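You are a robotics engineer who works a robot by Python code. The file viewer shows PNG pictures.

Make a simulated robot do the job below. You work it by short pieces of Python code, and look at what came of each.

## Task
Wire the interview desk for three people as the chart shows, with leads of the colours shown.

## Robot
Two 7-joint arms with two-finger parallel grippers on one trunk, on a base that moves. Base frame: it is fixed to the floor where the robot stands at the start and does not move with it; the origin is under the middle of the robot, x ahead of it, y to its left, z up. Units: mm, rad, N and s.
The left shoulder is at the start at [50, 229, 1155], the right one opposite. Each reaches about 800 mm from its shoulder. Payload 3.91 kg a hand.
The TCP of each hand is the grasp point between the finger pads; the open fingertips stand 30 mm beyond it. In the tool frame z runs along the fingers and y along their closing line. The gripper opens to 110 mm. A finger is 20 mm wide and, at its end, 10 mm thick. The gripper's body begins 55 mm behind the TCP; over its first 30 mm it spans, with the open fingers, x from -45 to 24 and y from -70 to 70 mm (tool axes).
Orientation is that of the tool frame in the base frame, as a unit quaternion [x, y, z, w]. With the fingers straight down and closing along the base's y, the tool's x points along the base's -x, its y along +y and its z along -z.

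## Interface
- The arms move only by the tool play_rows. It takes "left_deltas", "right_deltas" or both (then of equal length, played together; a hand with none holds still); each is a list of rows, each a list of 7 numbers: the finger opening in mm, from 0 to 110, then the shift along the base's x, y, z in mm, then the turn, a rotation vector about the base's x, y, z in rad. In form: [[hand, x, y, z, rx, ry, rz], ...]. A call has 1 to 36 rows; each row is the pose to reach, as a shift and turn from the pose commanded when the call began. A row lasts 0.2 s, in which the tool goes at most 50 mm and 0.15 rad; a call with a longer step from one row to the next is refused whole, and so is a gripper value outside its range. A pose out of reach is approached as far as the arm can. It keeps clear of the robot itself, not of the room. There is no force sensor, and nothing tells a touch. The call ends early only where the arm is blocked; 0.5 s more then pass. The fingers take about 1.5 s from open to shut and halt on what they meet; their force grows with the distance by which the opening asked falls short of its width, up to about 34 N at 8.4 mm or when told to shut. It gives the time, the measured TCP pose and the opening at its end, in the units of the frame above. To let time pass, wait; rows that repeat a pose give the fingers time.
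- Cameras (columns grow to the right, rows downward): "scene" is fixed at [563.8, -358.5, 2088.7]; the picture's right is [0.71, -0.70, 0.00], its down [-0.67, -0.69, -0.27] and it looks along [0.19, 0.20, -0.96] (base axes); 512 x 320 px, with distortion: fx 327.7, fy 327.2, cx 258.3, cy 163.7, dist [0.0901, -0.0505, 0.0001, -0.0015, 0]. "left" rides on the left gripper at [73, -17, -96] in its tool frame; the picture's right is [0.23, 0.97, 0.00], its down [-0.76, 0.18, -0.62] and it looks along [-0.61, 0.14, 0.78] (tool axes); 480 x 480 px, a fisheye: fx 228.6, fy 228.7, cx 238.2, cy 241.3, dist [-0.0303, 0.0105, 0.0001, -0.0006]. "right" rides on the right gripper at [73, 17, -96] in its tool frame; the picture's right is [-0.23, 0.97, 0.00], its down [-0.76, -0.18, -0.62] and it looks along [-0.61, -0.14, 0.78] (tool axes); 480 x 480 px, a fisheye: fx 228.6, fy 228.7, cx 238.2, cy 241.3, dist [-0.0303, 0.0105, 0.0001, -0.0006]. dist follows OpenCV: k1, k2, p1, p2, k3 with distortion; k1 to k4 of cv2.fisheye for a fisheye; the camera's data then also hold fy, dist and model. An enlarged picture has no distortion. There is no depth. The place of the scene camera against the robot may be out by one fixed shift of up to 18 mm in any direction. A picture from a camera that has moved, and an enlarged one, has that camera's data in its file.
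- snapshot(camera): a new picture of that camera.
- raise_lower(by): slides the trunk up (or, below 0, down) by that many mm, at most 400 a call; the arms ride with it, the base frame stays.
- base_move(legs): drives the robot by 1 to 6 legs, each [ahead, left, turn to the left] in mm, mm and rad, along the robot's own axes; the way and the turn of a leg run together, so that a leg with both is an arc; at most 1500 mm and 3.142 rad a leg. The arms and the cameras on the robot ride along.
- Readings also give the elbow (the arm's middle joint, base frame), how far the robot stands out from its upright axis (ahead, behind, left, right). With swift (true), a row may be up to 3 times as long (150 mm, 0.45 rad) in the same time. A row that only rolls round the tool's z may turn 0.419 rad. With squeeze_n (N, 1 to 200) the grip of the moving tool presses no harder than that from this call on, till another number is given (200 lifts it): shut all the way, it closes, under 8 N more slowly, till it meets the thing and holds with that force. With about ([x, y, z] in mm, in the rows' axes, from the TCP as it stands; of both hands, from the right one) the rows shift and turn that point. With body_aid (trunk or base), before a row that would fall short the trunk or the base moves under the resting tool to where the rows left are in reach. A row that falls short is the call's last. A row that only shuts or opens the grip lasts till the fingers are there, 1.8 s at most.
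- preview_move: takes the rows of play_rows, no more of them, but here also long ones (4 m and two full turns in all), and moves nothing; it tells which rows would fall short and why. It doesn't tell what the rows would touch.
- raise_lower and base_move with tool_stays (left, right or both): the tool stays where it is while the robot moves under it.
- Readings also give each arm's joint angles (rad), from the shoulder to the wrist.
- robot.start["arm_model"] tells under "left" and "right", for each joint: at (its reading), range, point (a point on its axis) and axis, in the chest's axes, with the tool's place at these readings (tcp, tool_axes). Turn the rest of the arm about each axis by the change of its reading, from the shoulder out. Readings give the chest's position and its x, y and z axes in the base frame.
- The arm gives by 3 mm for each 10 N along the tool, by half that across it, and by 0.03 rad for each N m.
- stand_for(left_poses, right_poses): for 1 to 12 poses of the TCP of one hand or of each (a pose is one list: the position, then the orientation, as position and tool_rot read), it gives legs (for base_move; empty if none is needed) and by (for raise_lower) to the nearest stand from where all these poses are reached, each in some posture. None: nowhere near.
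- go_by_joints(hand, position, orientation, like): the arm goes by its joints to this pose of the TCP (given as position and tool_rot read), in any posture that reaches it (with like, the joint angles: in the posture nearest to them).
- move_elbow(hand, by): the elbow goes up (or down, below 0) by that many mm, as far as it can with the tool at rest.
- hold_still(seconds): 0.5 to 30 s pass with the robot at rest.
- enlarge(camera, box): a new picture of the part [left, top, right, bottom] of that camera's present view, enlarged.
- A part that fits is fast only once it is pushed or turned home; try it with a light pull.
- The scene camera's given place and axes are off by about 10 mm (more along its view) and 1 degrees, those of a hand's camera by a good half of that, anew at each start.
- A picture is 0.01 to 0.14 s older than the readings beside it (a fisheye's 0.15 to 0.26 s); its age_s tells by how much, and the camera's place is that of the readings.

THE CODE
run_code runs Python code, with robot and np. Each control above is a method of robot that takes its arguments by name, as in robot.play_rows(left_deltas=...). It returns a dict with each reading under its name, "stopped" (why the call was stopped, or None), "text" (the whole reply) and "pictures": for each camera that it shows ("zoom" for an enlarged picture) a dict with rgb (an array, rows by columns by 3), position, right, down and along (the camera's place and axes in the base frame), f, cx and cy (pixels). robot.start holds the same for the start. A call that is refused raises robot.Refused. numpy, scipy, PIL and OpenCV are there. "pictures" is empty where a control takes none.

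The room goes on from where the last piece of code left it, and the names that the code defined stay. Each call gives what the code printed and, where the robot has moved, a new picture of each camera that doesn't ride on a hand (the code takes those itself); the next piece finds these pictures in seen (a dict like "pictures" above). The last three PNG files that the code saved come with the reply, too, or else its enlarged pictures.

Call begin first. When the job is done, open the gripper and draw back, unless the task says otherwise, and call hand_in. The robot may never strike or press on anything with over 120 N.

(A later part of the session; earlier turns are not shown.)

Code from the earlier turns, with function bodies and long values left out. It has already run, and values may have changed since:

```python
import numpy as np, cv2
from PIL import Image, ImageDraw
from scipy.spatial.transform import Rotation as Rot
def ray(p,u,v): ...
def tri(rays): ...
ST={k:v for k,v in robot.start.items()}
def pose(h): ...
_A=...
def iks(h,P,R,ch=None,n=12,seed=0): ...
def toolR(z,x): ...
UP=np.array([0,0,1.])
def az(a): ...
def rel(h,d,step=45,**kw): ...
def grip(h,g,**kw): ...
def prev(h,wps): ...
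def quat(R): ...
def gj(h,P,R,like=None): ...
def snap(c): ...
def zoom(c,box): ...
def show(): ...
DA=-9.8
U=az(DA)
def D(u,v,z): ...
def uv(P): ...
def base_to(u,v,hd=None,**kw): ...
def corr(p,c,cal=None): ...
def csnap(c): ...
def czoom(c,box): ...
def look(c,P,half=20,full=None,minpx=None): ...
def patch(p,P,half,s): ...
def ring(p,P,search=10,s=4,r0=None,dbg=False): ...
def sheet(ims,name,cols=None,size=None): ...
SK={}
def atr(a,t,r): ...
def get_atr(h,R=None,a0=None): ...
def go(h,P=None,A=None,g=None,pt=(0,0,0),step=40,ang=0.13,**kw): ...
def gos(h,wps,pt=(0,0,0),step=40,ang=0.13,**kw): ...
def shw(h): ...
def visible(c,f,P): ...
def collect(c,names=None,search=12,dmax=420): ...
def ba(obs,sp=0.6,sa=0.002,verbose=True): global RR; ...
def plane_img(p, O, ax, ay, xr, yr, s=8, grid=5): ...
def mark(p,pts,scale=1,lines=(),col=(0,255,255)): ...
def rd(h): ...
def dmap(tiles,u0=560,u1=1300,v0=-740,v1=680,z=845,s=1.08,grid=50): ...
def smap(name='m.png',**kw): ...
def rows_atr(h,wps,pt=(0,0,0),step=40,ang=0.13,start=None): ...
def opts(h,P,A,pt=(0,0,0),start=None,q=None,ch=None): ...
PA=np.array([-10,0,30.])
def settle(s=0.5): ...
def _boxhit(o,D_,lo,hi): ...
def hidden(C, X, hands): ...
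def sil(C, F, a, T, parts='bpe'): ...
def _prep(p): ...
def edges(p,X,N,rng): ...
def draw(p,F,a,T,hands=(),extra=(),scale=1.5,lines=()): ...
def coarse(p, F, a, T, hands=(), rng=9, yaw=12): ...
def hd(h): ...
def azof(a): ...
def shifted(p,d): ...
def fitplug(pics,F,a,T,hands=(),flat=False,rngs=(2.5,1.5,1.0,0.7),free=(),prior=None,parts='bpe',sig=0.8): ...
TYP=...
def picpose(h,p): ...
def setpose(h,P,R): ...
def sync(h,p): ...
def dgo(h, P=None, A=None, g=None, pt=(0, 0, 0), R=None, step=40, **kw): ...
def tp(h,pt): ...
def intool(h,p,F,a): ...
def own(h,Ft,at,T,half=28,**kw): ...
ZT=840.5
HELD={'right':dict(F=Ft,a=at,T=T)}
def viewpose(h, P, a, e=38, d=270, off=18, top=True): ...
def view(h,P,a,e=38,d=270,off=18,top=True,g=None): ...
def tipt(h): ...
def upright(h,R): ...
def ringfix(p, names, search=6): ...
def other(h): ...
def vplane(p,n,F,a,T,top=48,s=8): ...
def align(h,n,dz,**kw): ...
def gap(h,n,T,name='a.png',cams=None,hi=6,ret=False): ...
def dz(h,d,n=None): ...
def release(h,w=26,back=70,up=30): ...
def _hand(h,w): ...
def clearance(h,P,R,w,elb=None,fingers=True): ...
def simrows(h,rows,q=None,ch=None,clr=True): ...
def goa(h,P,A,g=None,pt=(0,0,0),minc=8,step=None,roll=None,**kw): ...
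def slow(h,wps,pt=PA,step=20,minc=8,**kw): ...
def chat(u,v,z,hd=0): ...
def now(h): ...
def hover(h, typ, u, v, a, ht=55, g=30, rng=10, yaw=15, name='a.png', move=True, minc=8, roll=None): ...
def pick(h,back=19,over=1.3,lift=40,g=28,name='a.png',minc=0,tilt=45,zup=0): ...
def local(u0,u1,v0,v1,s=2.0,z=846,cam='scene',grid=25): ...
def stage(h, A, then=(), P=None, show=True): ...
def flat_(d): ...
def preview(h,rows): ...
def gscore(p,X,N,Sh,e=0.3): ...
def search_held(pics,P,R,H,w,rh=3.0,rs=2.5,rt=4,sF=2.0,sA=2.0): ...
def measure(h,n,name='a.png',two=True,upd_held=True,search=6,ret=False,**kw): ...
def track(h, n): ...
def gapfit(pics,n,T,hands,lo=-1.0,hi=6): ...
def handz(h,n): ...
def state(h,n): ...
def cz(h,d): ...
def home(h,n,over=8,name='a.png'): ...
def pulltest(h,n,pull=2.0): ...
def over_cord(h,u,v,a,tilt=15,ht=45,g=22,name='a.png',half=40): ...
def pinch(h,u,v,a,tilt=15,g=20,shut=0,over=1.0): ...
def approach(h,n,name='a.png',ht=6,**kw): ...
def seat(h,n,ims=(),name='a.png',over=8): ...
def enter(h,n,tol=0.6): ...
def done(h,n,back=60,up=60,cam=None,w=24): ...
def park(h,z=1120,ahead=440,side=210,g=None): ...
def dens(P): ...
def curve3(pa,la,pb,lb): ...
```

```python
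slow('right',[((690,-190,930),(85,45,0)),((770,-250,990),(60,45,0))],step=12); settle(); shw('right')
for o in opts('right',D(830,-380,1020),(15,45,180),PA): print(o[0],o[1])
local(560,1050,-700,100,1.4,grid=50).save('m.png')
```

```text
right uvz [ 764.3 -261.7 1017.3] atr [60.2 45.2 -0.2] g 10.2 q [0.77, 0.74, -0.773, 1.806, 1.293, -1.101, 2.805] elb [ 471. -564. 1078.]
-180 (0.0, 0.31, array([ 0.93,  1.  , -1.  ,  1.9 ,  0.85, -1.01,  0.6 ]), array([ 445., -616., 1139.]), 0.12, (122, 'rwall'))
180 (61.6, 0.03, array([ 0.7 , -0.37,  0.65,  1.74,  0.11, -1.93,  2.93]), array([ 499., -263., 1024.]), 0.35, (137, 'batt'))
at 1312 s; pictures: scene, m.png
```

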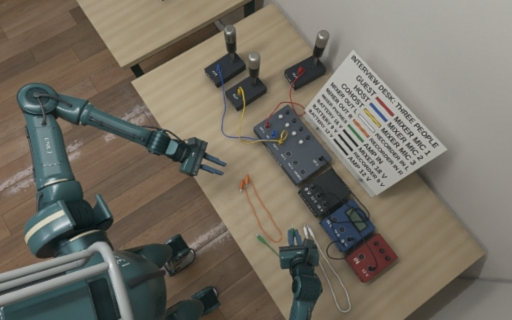

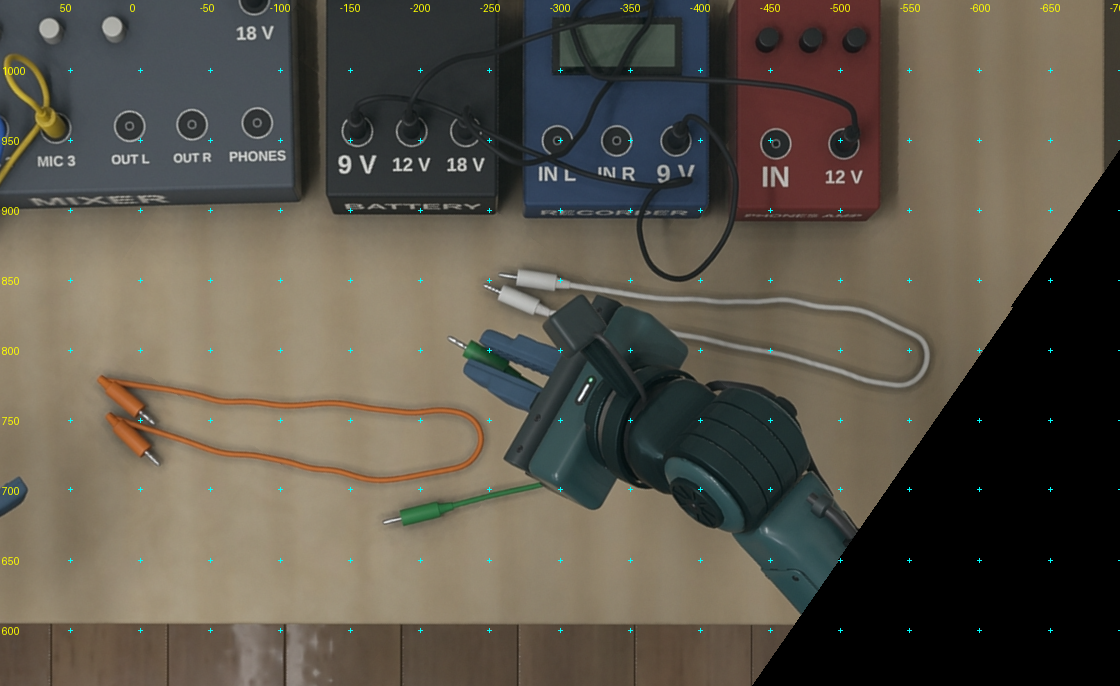

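```python
goa('right',D(830,-380,1020),(15,45,180),pt=PA,step=15)
base_to(330,-140,tool_stays='right'); shw('right')
view('left',D(820,-400,930),-65,35,380,g=20); settle(); shw('left')
fl=csnap('left'); sheet([look('left',D(800,-400,930),200,fl),local(560,1050,-700,-100,1.4,grid=50)],'a.png',size=700)
```

```text
base at [ 330.11 -140.97 1236.8 ] [302.2, -196.5, -0.189]
right uvz [ 800.7 -385.7 1034.4] atr [ 15.5  45.2 180.5] g 10.2 q [0.972, 1.208, -1.152, 2.218, 0.754, -0.991, 0.864] elb [ 481. -655. 1173.]
left uvz [ 705.2 -192.9 1054.1] atr [-65.2  75.   -0. ] g 19.8 q [1.068, 0.714, -1.567, 2.241, 0.063, -0.469, -2.077] elb [ 601.  276. 1119.]
at 1323 s; pictures: scene, a.png
```

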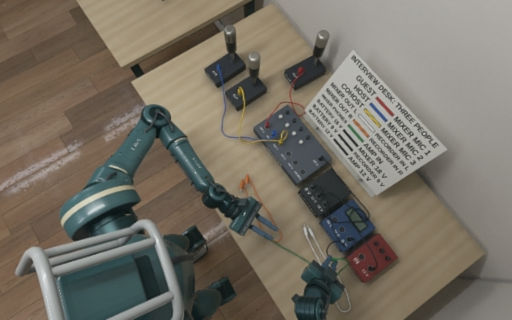

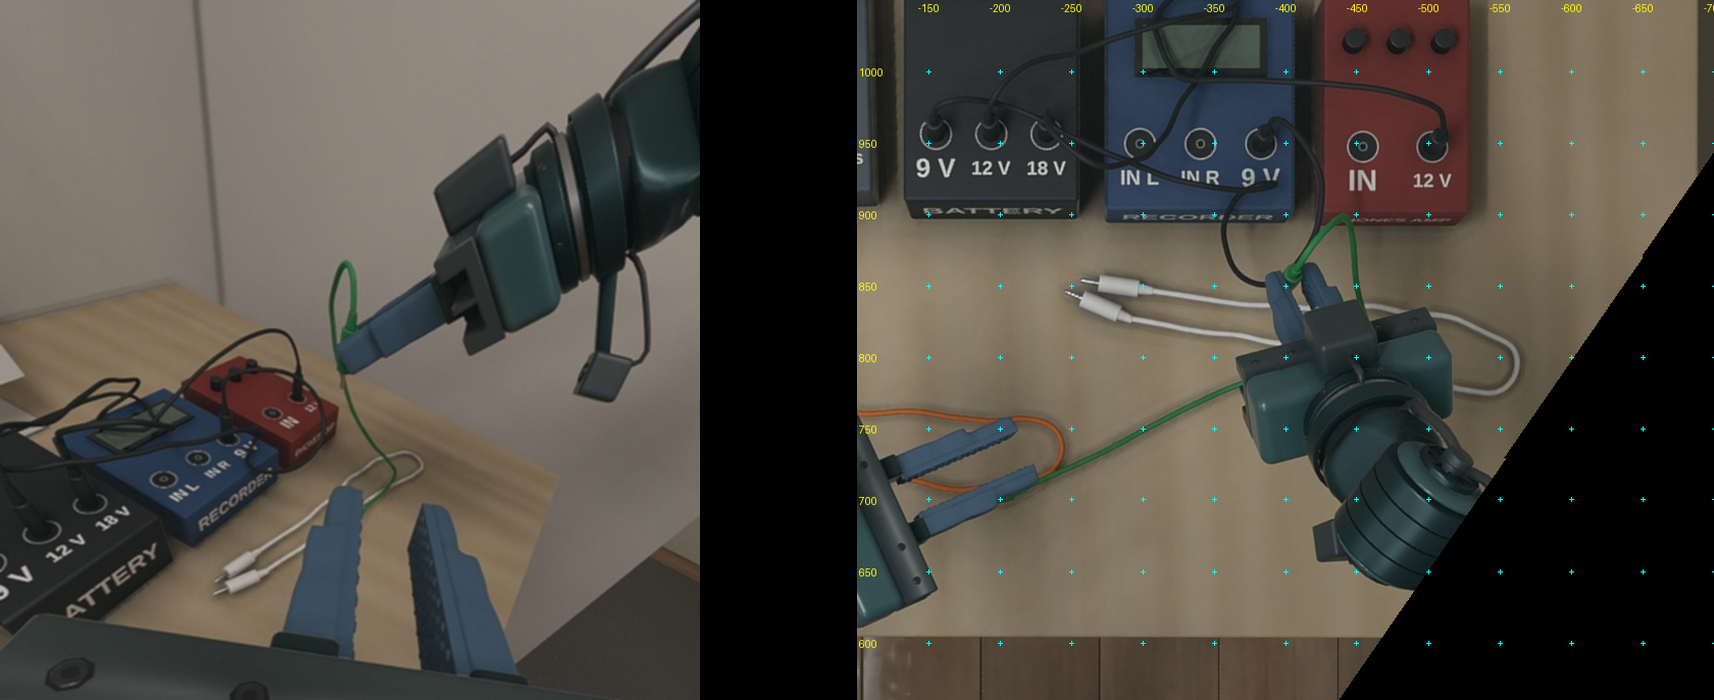

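```python
n='AIN'; h='right'
goa(h,SK[n]+UP*130-U*25,(12,45,180),pt=PA,step=15)
goa(h,SK[n]+UP*30,(12,45,180),pt=tipt(h),step=12); shw(h); print(now(h))
try: view('left',SK[n]+UP*15,-58,38,290,g=20)
except RuntimeError as e: print(e)
settle(); shw('left')
sheet([look('left',SK[n]+UP*30,110),look('right',SK[n]+UP*15,60)],'a.png',size=720)
```

```text
right uvz [ 917.1 -454.   960.3] atr [ 11.5  45.5 179.7] g 10.2 q [0.941, 1.005, -1.166, 1.632, 0.852, -0.728, 0.548] elb [ 523. -623. 1134.]
[(51, 'amp'), (59, 'rec'), (64, 'aknob')]
left uvz [ 837.6 -321.4  978.9] atr [-57.8  71.9   0.1] g 19.8 q [1.07, 0.166, -1.574, 1.45, 0.058, -0.361, -2.039] elb [ 656.  113. 1092.]
at 1329 s; pictures: scene, a.png
```

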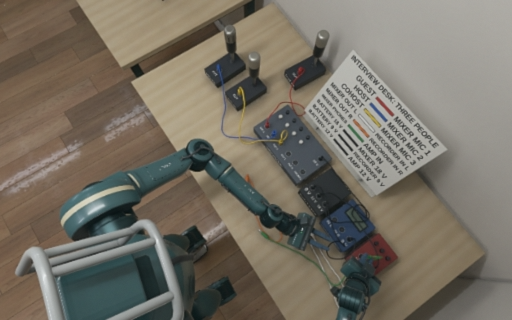

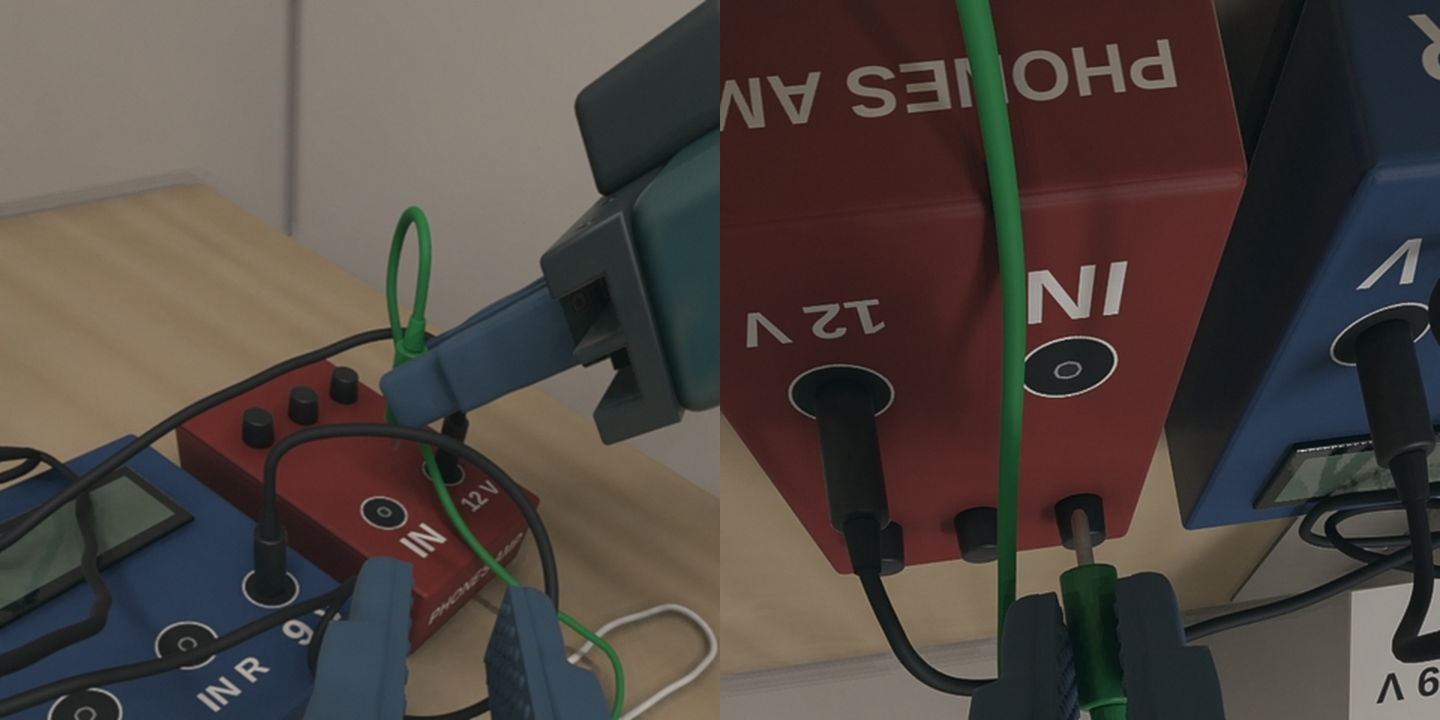

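```python
ims=approach(h,n,None,rt=0); z=look('right',SK[n]+UP*15,45); sheet(ims+[Image.fromarray(z['rgb']).rotate(180)],'a.png')
```

```text
AIN tip [ 0.95  0.55 10.33] lean [0.  0.2] Ft [ 7.5  0.2 40.5] h,s,y,th,ph [-0.8  0.4  0.2  0.   0. ] 102 [(array([-1.8, -0.7,  0.5]), [('AIN', 80, 0.03)]), (array([ 1.7,  2.4, -1.5]), [('AIN', 90, 0.01)])]
at 1331 s; pictures: scene, a.png
```

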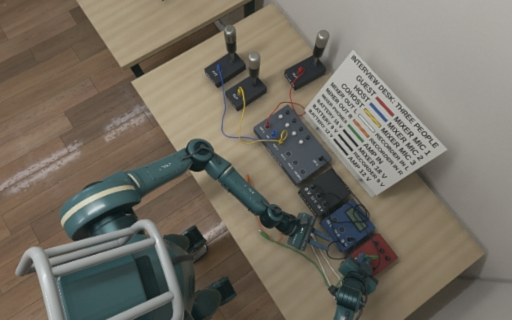

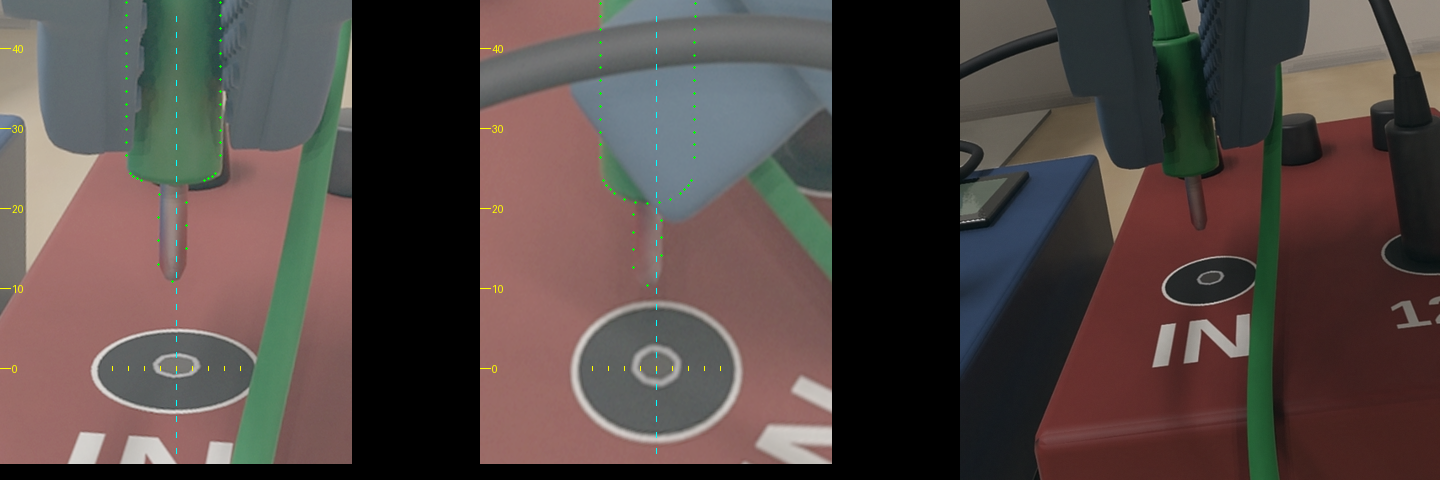

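```python
ok=seat(h,n,ims,name='a.png')
```

```text
AIN tip [0.02 0.25 2.  ] lean [-0.2 -0.1] Ft [ 7.6  0.3 40.6] h,s,y,th,ph [0.  0.2 0.3 0.  0. ] 61 [(array([-0.1, -0.8,  0.2]), [('AIN', 85, 0.02)])]
AIN tip [ 0.23 -0.09 -3.99] lean [-0.1 -0.1] Ft [ 7.4  0.2 40.4] h,s,y,th,ph [ 0.  -0.1  0.2  0.   0. ] 56 [(array([-0.4, -1. , -0.5]), [('AIN', 85, 0.02)])]
entered -4.0
AIN cmd -5.0 hand 0.8 gap 1.2
AIN cmd -8.0 hand -0.5 gap -0.1
AIN cmd 1.5 hand -0.3 gap 0.05
pull ok True
at 1340 s; pictures: scene, a.png
```

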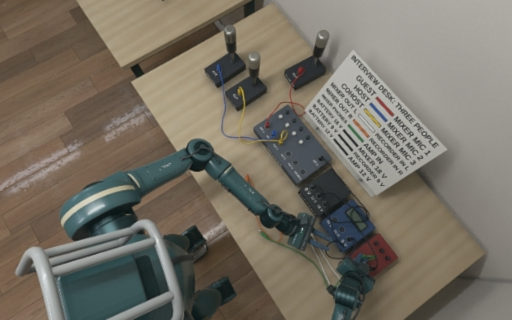

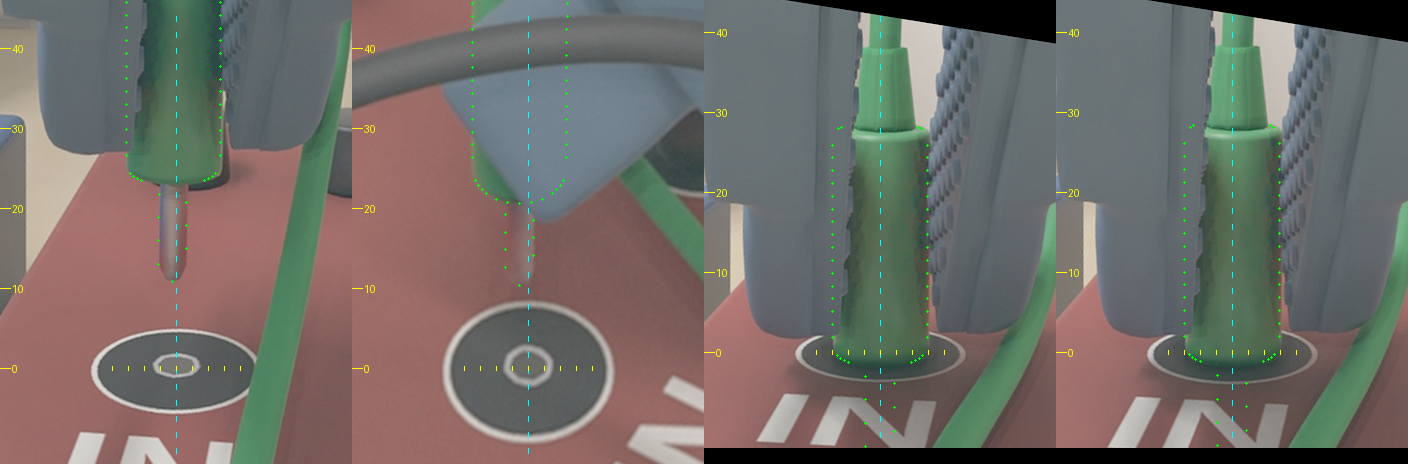

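```python
im=done(h,n,back=70,up=70,w=20)
zl=look('left',D(900,-450,920),130)
goa('left',D(780,80,1080),(-45,60,0),step=35); goa('right',D(790,-600,1100),(20,45,180),step=35)
m=local(560,1100,-750,100,1.5,grid=50); m.save('m.png'); sheet([im,zl],'b.png',size=600)
```

```text
AIN after release (0.3, [0.3]) [-0.4 -0.6 -1. ]
at 1357 s; pictures: scene, m.png, b.png
```

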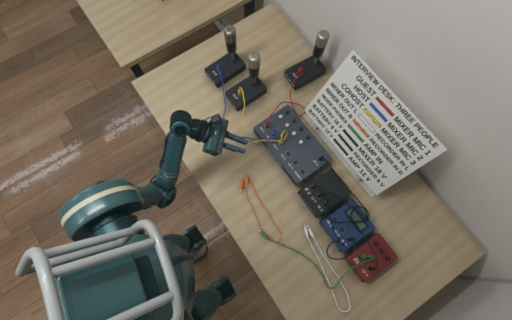

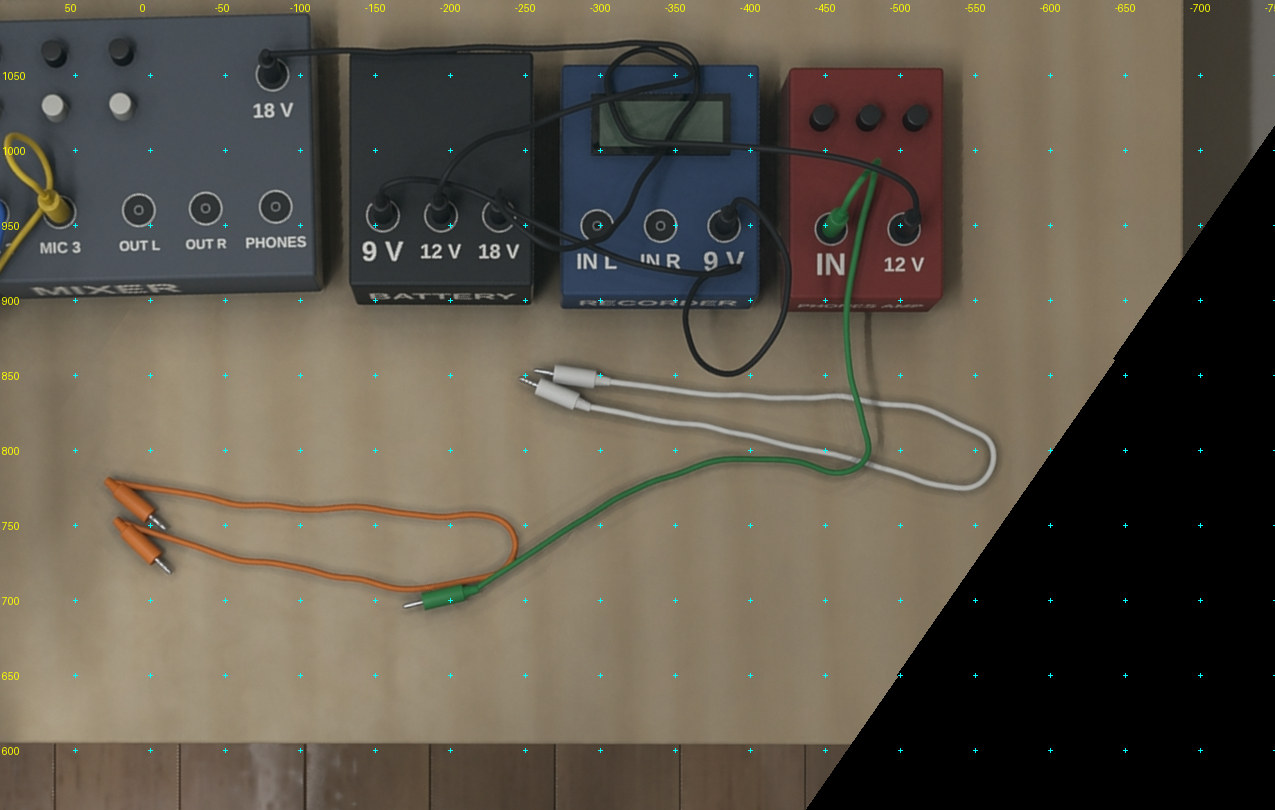

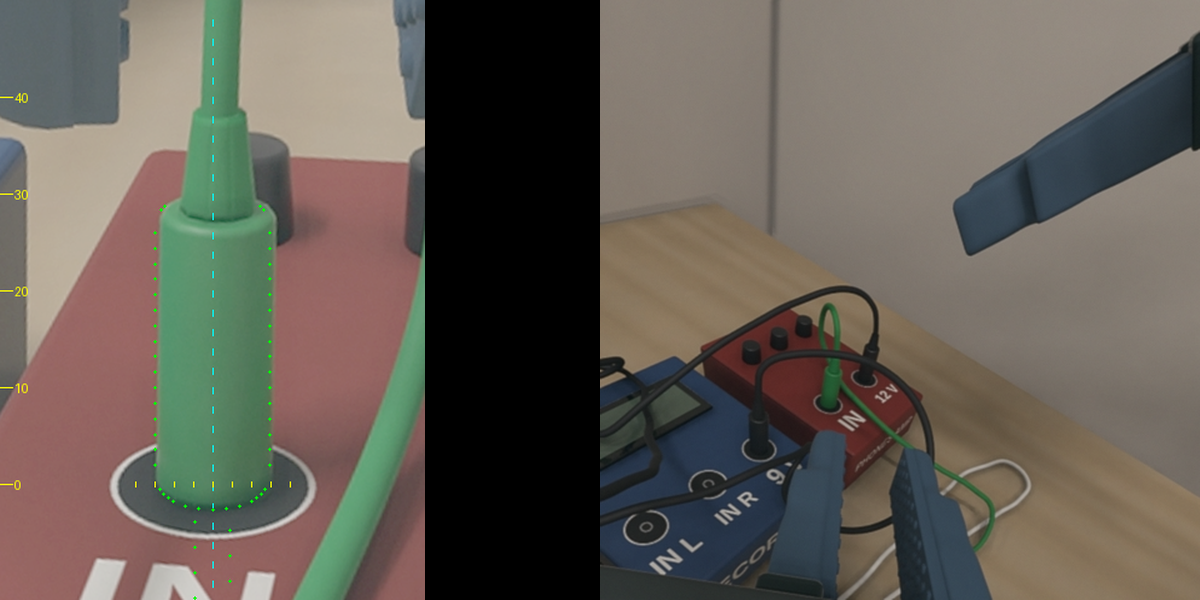

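```python
im=over_cord('left',787,-352,-70,tilt=25,g=22,name=None); shw('left'); print(now('left'))
sheet([im,csnap('left')],'a.png',size=600)
```

```text
left uvz [ 784.6 -349.7  918.9] atr [-69.5  24.9   0.3] g 21.5 q [0.733, -0.354, -0.846, 1.103, 0.456, -1.407, 2.885] elb [ 582.  -35. 1036.]
[(78, 'rec'), (86, 'batt'), (98, 'amp')]
at 1361 s; pictures: scene, a.png
```

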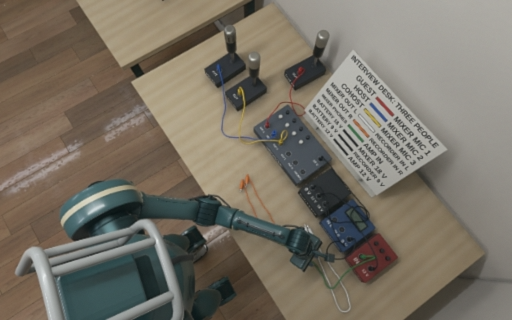

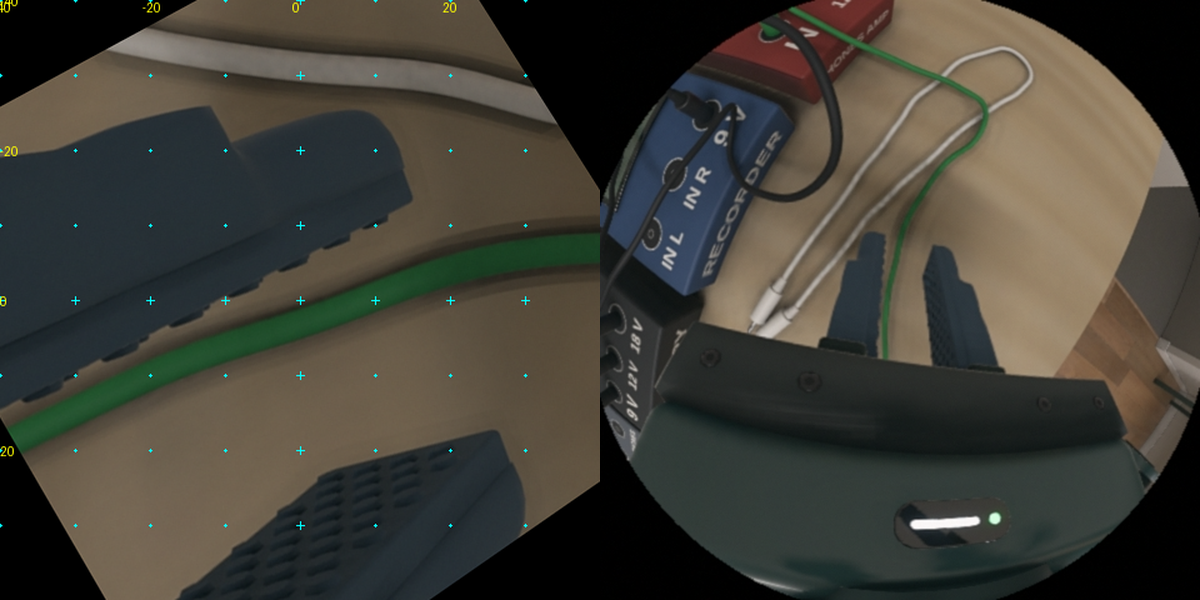

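```python
for A in [(-70,25,0),(-70,45,0),(-55,45,0),(-85,45,0),(-70,65,0),(-90,60,0)]:
    rows=rows_atr('left',[(D(784,-352,ZT),(-72,20,0),None),(D(770,-320,980),(-70,30,0),None),(D(765,-305,1120),A,None)],PA,step=25)
    print(A,simrows('left',rows),preview('left',rows)[:150])
print(_A['left']['rg'])
```

```text
(-70, 25, 0) (31.1, 0.03, array([ 1.03, -0.37, -0.61,  1.44,  0.62, -1.95,  2.97]), array([ 633.,  -38., 1104.]), 0.14, (62, 'rec')) left hand would fall short: row 13, 14 (row 13: the arm would meet the robot's body; short by 20.0 mm and 0.017 rad; another posture of the arm reache
(-70, 45, 0) (0.0, 0.03, array([ 0.78, -0.33, -0.56,  1.76,  0.55, -1.79,  2.97]), array([ 598.,  -25., 1044.]), 0.14, (62, 'rec')) every row is in reach
(-55, 45, 0) (52.9, 0.03, array([ 0.64, -0.37, -0.56,  1.86,  0.29, -1.77,  2.97]), array([ 565.,  -37., 1019.]), 0.14, (62, 'rec')) left hand would fall short: row 12, 13, 14 (row 12: the arm would meet the robot's body; short by 19.0 mm and 0.052 rad; another posture of the arm re
(-85, 45, 0) (0.0, 0.03, array([ 0.94, -0.16, -0.65,  1.64,  0.96, -1.66,  2.86]), array([ 638.,   24., 1072.]), 0.14, (62, 'rec')) every row is in reach
(-70, 65, 0) (0.0, 0.03, array([ 0.53, -0.26, -0.52,  1.93,  0.59, -1.46,  2.83]), array([547.,  -5., 990.]), 0.14, (62, 'rec')) every row is in reach
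(-90, 60, 0) (0.0, 0.03, array([ 0.81, -0.09, -0.59,  1.69,  1.1 , -1.46,  2.68]), array([ 617.,   47., 1037.]), 0.14, (62, 'rec')) every row is in reach
[[-1.15  2.97]
 [-0.4   2.57]
 [-2.57  2.57]
 [ 0.03  2.51]
 [-2.86  2.86]
 [-2.01  2.01]
 [-3.    3.  ]]
at 1361 s; pictures: scene
```

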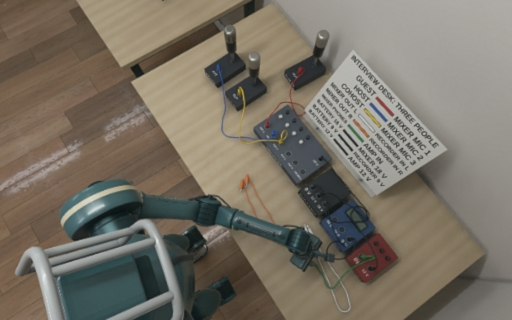

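```python
w=pinch('left',784.5,-352,-72,tilt=20,g=18,shut=1)
slow('left',[((790,-320,960),(-78,35,0)),((805,-300,1125),(-85,58,0))],step=9); settle(2.5); shw('left'); print(ST['left_grip_width'])
def twoviews(Pg,half=55,name='a.png'):
    u,v,z=uv(Pg)
    goa('right',D(u-95,v-90,z+70),(25,45,180),g=30,step=30); settle(1); z1=look('right',Pg,half)
    goa('right',D(u-90,v,z+45),(10,45,180),g=30,step=30); settle(1); z2=look('right',Pg,half)
    sheet([mark(z1,[Pg]),mark(z2,[Pg])],name); return z1,z2
fr=csnap('right'); sheet([fr,csnap('left')],'b.png',size=600)
```

```text
pinch 2.6 2.6
left uvz [ 805.6 -278.9 1150.2] atr [-85.4  57.7  -0.1] g 2.2 q [0.892, -0.091, -0.565, 1.576, 1.073, -1.449, 2.691] elb [ 628.   46. 1055.]
2.2
at 1375 s; pictures: scene, b.png
```

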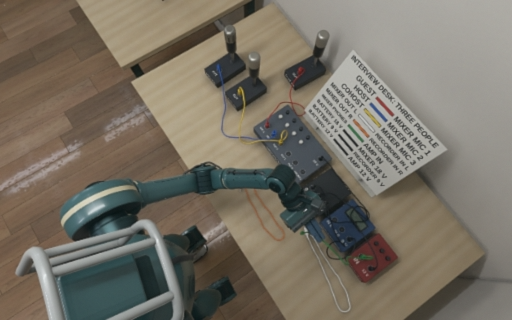

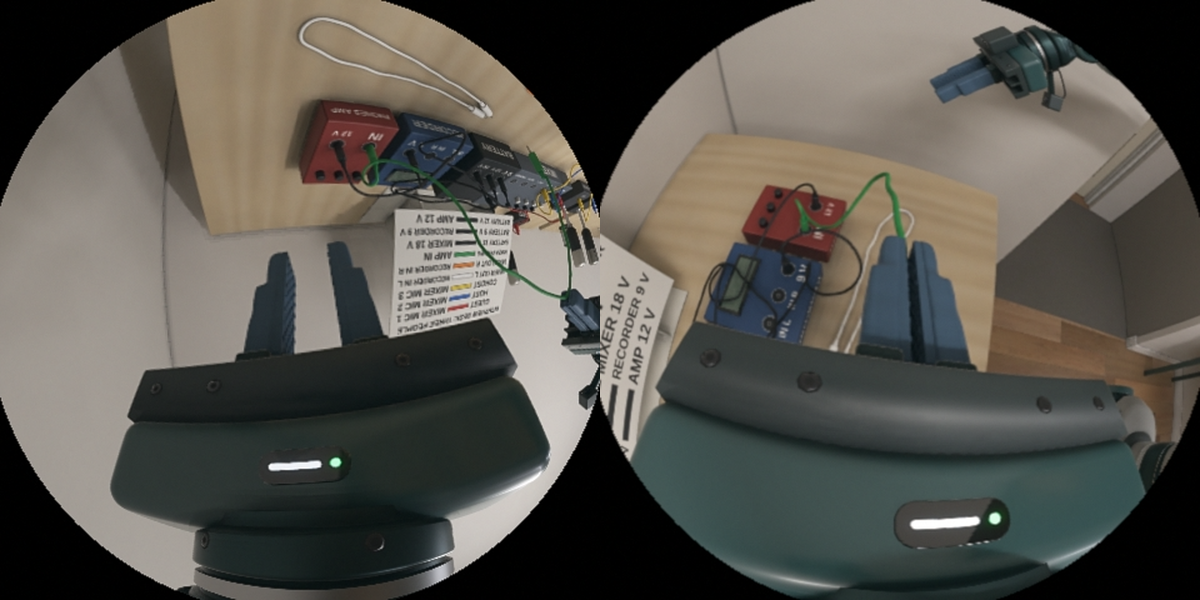

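```python
Pg=D(803,-275,950)
z1,z2=twoviews(Pg); shw('right')
```

```text
Traceback (most recent call last):
  File "code187", line 2, in <module>
    z1,z2=twoviews(Pg); shw('right')
          ~~~~~~~~^^^^
  File "code186", line 5, in twoviews
    goa('right',D(u-95,v-90,z+70),(25,45,180),g=30,step=30); settle(1); z1=look('right',Pg,half)
    ~~~^^^^^^^^^^^^^^^^^^^^^^^^^^^^^^^^^^^^^^^^^^^^^^^^^^^^
RuntimeError: no way: [(180, (18.6, 0.07, array([ 0.81,  1.39, -1.14,  2.44,  0.71, -0.84,  0.82]), array([ 431., -672., 1191.]), 0.19, (58, 'rwall'))), (540, (62.8, 0.03, array([ 2.55,  1.93, -2.54,  2.16,  1.46, -0.9 ,  2.97]), array([ 331., -663., 1146.]), 1.04, (58, 'rwall'))), (-180, (49.4, 0.03, array([-0.55,  2.53, -0.21,  2.41, -0.83, -0.47, -2.97]), array([ 521., -553., 1440.]), 0.65, (59, 'rwall')))]
at 1375 s; pictures: none, as the robot has not moved
```

```python
base_to(265,-115,tool_stays='left'); settle(1); shw('left')
z1,z2=twoviews(Pg); shw('right')
```

```text
base at [ 264.18 -114.1  1235.8 ] [241.0, -157.8, -0.185]
left uvz [ 804.7 -279.1 1149.2] atr [-84.9  58.    0.2] g 2.2 q [1.04, -0.18, -0.531, 1.201, 1.1, -1.36, 2.501] elb [ 585.   40. 1099.]
right uvz [ 714.6 -273.7  997.8] atr [ 10.4  44.9 180.3] g 30.2 q [0.843, 0.885, -1.164, 2.269, 0.424, -1.323, 1.11] elb [ 468. -572. 1101.]
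at 1387 s; pictures: scene, a.png
```

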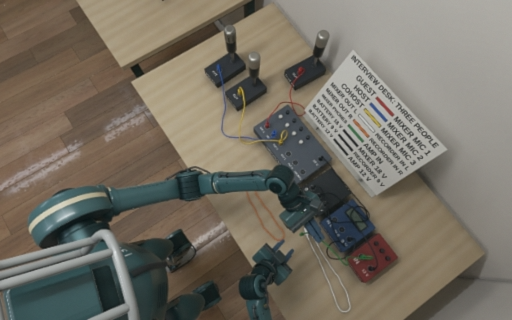

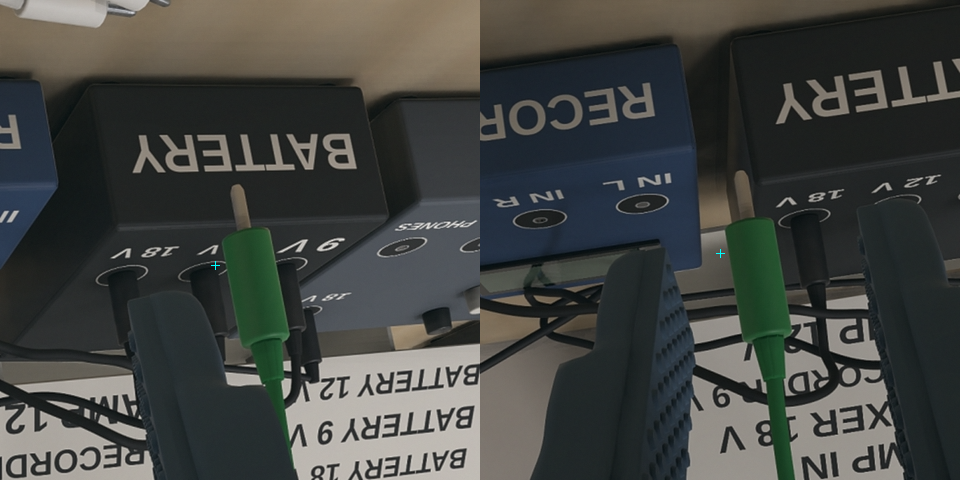

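```python
src='''
def twoviews(Pg,half=55,name='a.png'):
    u,v,z=uv(Pg)
    goa('right',D(u-95,v-90,z+70),(25,45,180),g=30,step=30); settle(1); z1=look('right',Pg,half)
    goa('right',D(u-90,v,z+45),(10,45,180),g=30,step=30); settle(1); z2=look('right',Pg,half)
    sheet([mark(z1,[Pg]),mark(z2,[Pg])],name); return z1,z2
FT=np.array([7.6,0,40.2]); AT=np.array([.7071,0,.7071]); AG={}
def airfit(z1,z2,t1,t2,r1,r2,typ):
    T=TYP[typ]; tip,e1=tri([ray(z1,*t1),ray(z2,*t2)]); top,e2=tri([ray(z1,*r1),ray(z2,*r2)])
    a=(tip-top)/np.linalg.norm(tip-top); F=tip-a*T['Lp']
    F,a,_,info=fitplug([z1,z2],F,a,T,[],sig=0.3); print('air F',uv(F).round(1),'lean',np.degrees(uv(a)[:2]).round(1),e1,e2,info['n'],info['good'])
    AG.update(F=F+info['sh'][1]*-0.5,a=a,T=T,z1=z1,z2=z2); return [draw(z1,F,a,T,[],scale=1),draw(shifted(z2,info['sh'][1]),F,a,T,[],scale=1)]
def airR(a0):
    R=atr(a0,45,180); ax=np.cross(-UP,AG['a']); return Rot.from_rotvec(ax).as_matrix()@R
def airgo(a0=8):
    h='right'; F,a,T=AG['F'],AG['a'],AG['T']; R=airR(a0)
    goa(h,F-az(a0+DA)*35,(a0,45,180),g=30,pt=FT,step=15); settle(); dgo(h,F,R=R,pt=FT,step=6)
    for i in range(3):
        settle(); z=look(h,F+UP*10,30); sync(h,z); P,Rr=pose(h)
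        F1,a1,_,info=fitplug([z,AG['z1']],F,a,T,[hd(h)],sig=0.5); e=Rr.T@(F1-P)-FT
        print('in tool err',e.round(1),'a',(Rr.T@a1).round(3),info['n'],info['good'])
        if np.linalg.norm(e)<1.3 or min(info['n'])<20: break
        dgo(h,F1,R=R,pt=FT,step=3)
    AG['Ft']=Rr.T@(F1-P); AG['at']=Rr.T@a1; return draw(z,F1,a1,T,[],scale=1)
def airclose():
    h='right'; w=grip(h,0); settle(); print('width',ST['right_grip_width']); F=AG['Ft'].copy(); F[1]=0; a=AG['at'].copy(); a[1]=0
    HELD[h]=dict(F=F,a=a/np.linalg.norm(a),T=AG['T']); return inhand(h)
'''
open('lib7.py','w').write(src); exec(src)
ims=airfit(z1,z2,(237,186),(741-480,173),(264,338),(765-480,336),'mini')
ims.append(airgo(8)); sheet(ims,'a.png')
```

```text
air F [ 795.7 -269.5  945.3] lean [-0.2  0.3] [0.61, 0.61] [0.81, 0.81] [64, 64] 127
in tool err [-0.1  2.2  0.5] a [0.71 0.   0.7 ] [64, 48] 107
in tool err [-1.3 -0.1  0.2] a [ 0.7  -0.01  0.71] [64, 43] 105
in tool err [-0.1 -0.7  0.8] a [0.71 0.   0.7 ] [64, 43] 105
at 1393 s; pictures: scene, a.png
```

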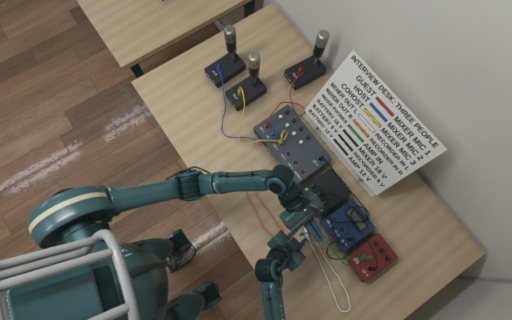

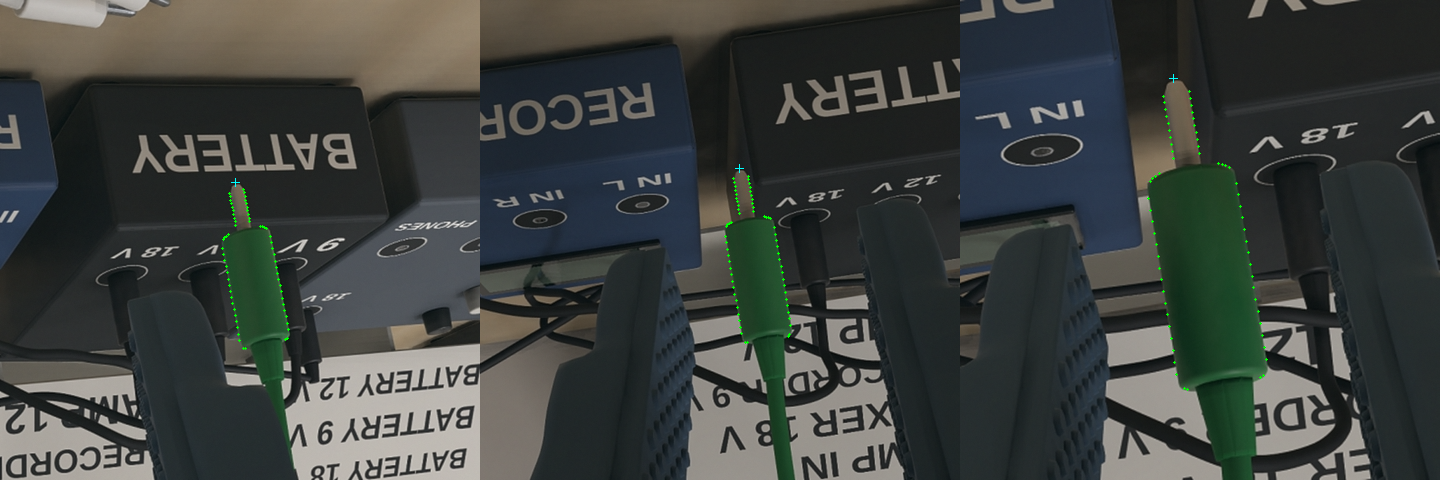

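```python
im=airclose()
rel('right',D(10,0,50),step=12)
slow('left',[((870,-300,1120),(-80,58,0))],step=12); settle()
grip('left',30); settle(); rel('left',D(-20,130,30),step=25); settle(1)
fl=csnap('left'); zl=look('left',D(860,-350,980),150,fl)
sheet([im,zl],'a.png',size=700); shw('left')
```

```text
width 10.1
in hand [ 7.4  0.1 40.8] [ 0.  -0.2  0.1  0.   0. ] 63
left uvz [ 846.5 -148.9 1174.9] atr [-79.9  58.1  -0.1] g 30.5 q [1.059, 0.044, -0.386, 1.283, 1.206, -1.501, 2.475] elb [ 597.  116. 1102.]
at 1402 s; pictures: scene, a.png
```

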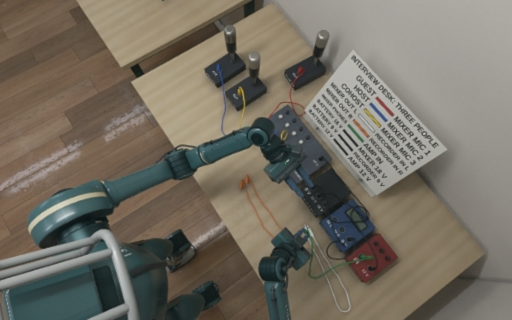

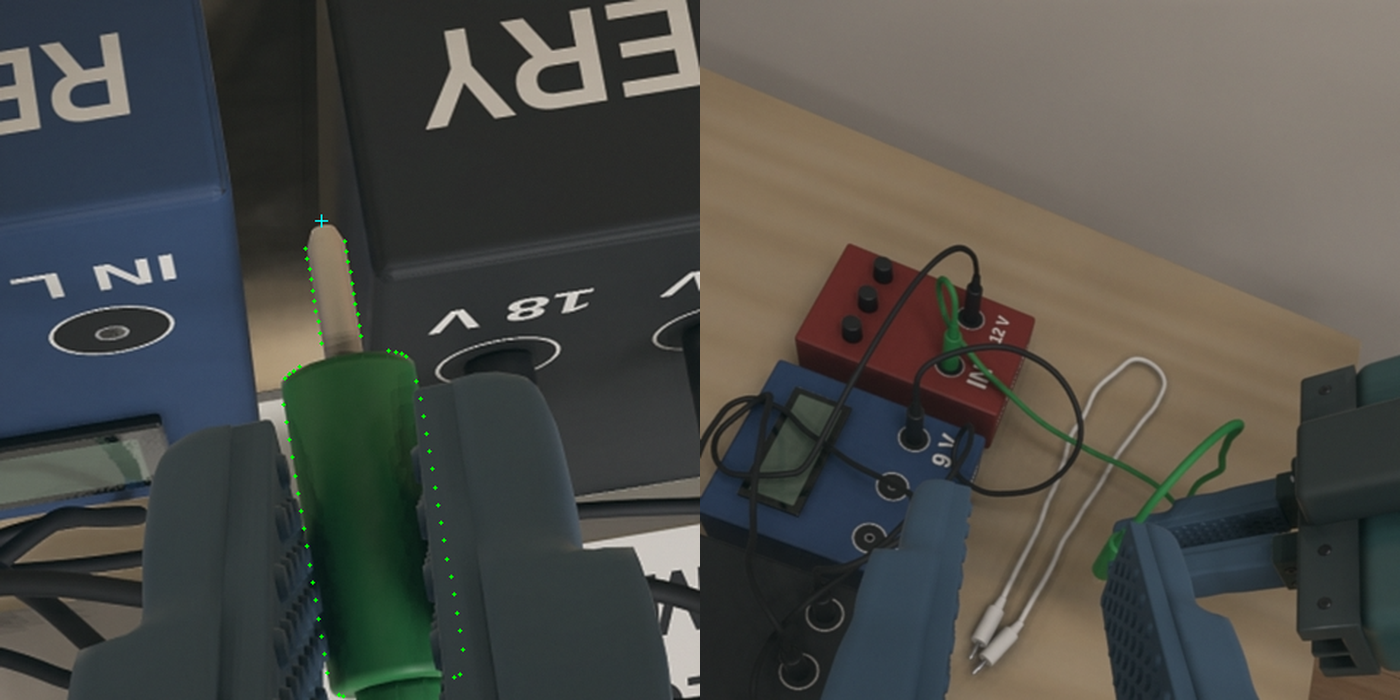

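```python
n='PHONES'; h='right'
goa('left',D(800,60,1100),(-65,65,0),g=20,step=35)
goa(h,D(860,-170,1030),(10,45,180),pt=PA,step=15)
base_to(330,-60,tool_stays='both')
view('left',SK[n]+UP*15,-60,38,290,g=20); shw('left'); print(now('left'))
goa(h,SK[n]+UP*130-U*25,(8,45,180),pt=PA,step=15)
goa(h,SK[n]+UP*30,(8,45,180),pt=tipt(h),step=12); settle(); shw(h); print(now(h))
sheet([look('left',SK[n]+UP*30,130),look('right',SK[n]+UP*15,60)],'a.png',size=720)
```

```text
base at [ 331.2   -61.52 1237.1 ] [315.6, -116.8, -0.186]
left uvz [854.   41.8 982.7] atr [-60.1  72.    0.1] g 20.3 q [0.253, 0.227, -0.087, 1.717, 1.243, -1.126, 2.19] elb [481. 234. 948.]
[(72, 'desk'), (72, 'mixer'), (130, 'knobs')]
right uvz [930.1 -90.6 965.6] atr [  7.8  44.9 180.2] g 10.1 q [1.007, 0.278, -1.223, 1.482, 0.368, -1.216, 1.016] elb [ 636. -362. 1078.]
[(50, 'mixer'), (51, 'batt'), (91, 'knobs')]
at 1414 s; pictures: scene, a.png
```

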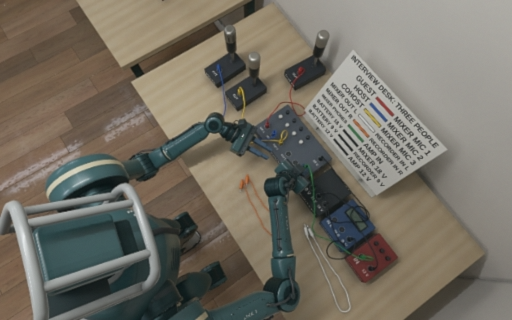

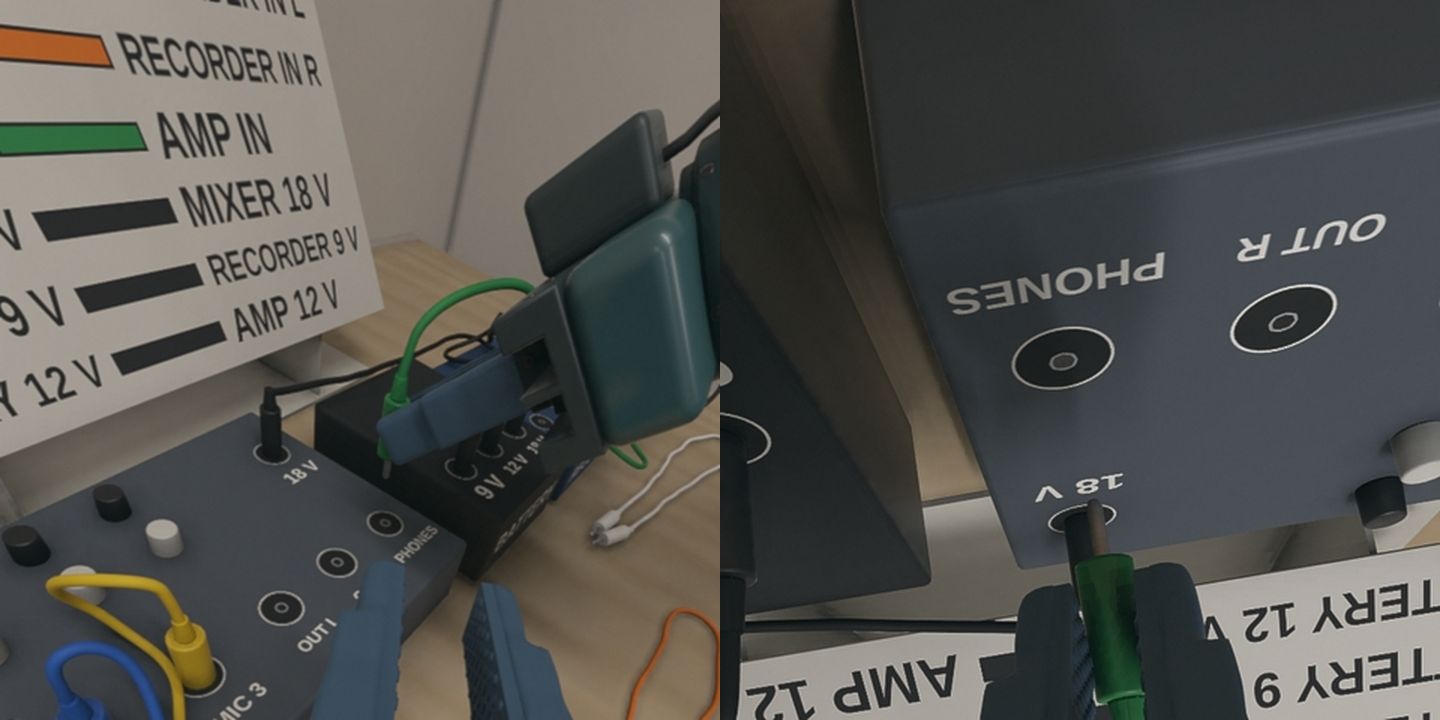

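```python
ims=approach(h,n,None,rt=0); ok=seat(h,n,ims,name='a.png')
```

```text
PHONES tip [ 0.72 -1.56 12.36] lean [-0.  -0.2] Ft [ 6.7 -0.1 42.4] h,s,y,th,ph [-1.6  0.6 -0.1  0.   0. ] 116 [(array([-0. , -0.8,  1.4]), [('PHONES', 90, 0.02)]), (array([ 1.1,  0.4, -2.2]), [('PHONES', 90, 0.02)])]
PHONES tip [0.17 0.17 1.75] lean [ 0.1 -0.3] Ft [ 6.7 -0.2 42.4] h,s,y,th,ph [ 0.   0.  -0.2  0.   0. ] 57 [(array([-1.7,  0.9, -0.6]), [('PHONES', 85, 0.02)])]
PHONES tip [-0.74 -0.15 -3.89] lean [ 0.3 -0.1] Ft [ 6.5 -0.1 42.3] h,s,y,th,ph [ 0.  -0.2 -0.1  0.   0. ] 53 [(array([0.3, 1.3, 0.4]), [('PHONES', 85, 0.02)])]
entered -3.9
PHONES cmd -5.0 hand 0.9 gap 1.35
PHONES cmd -8.0 hand -0.6 gap 0.0
PHONES cmd 1.4 hand -0.6 gap -0.15
pull ok True
at 1425 s; pictures: scene, a.png
```

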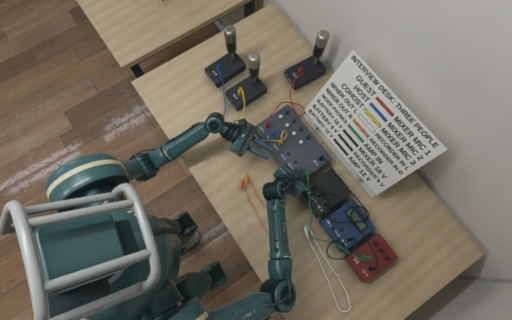

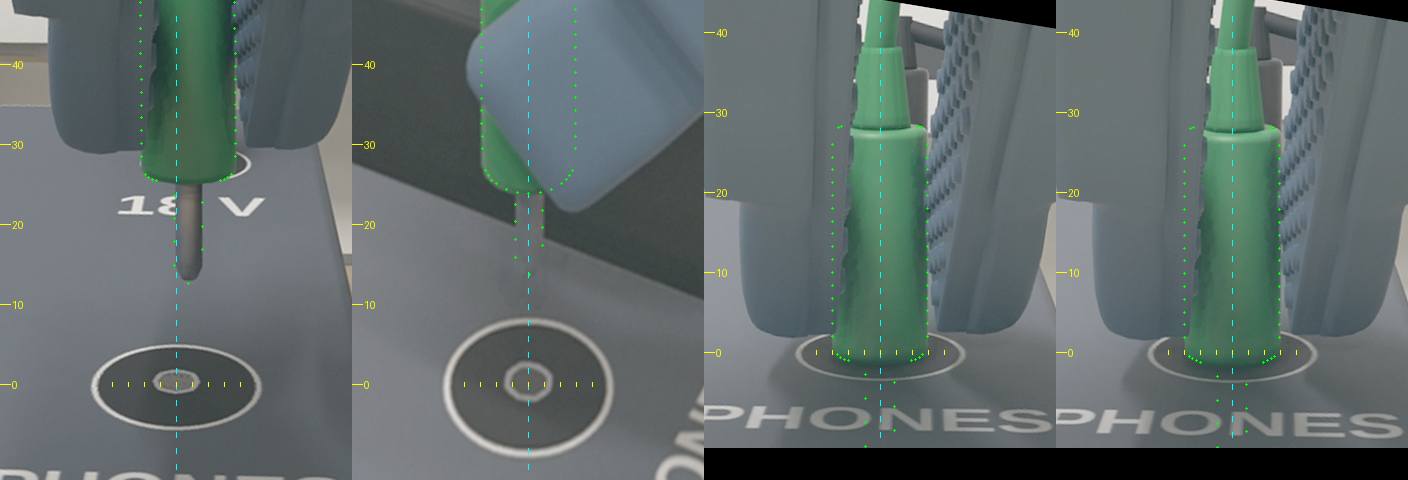

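```python
im=done(h,n,back=80,up=70,w=22)
goa('right',D(790,-560,1100),(20,45,180),step=35)
zl=look('left',D(900,-300,900),170)
goa('left',D(800,120,1080),(-55,65,0),step=35)
m=local(560,1100,-750,100,1.5,grid=50); m.save('m.png'); sheet([im,zl],'b.png',size=700)
```

```text
PHONES after release (0.1, [0.1]) [1.  0.3 0.2]
at 1435 s; pictures: scene, m.png, b.png
```

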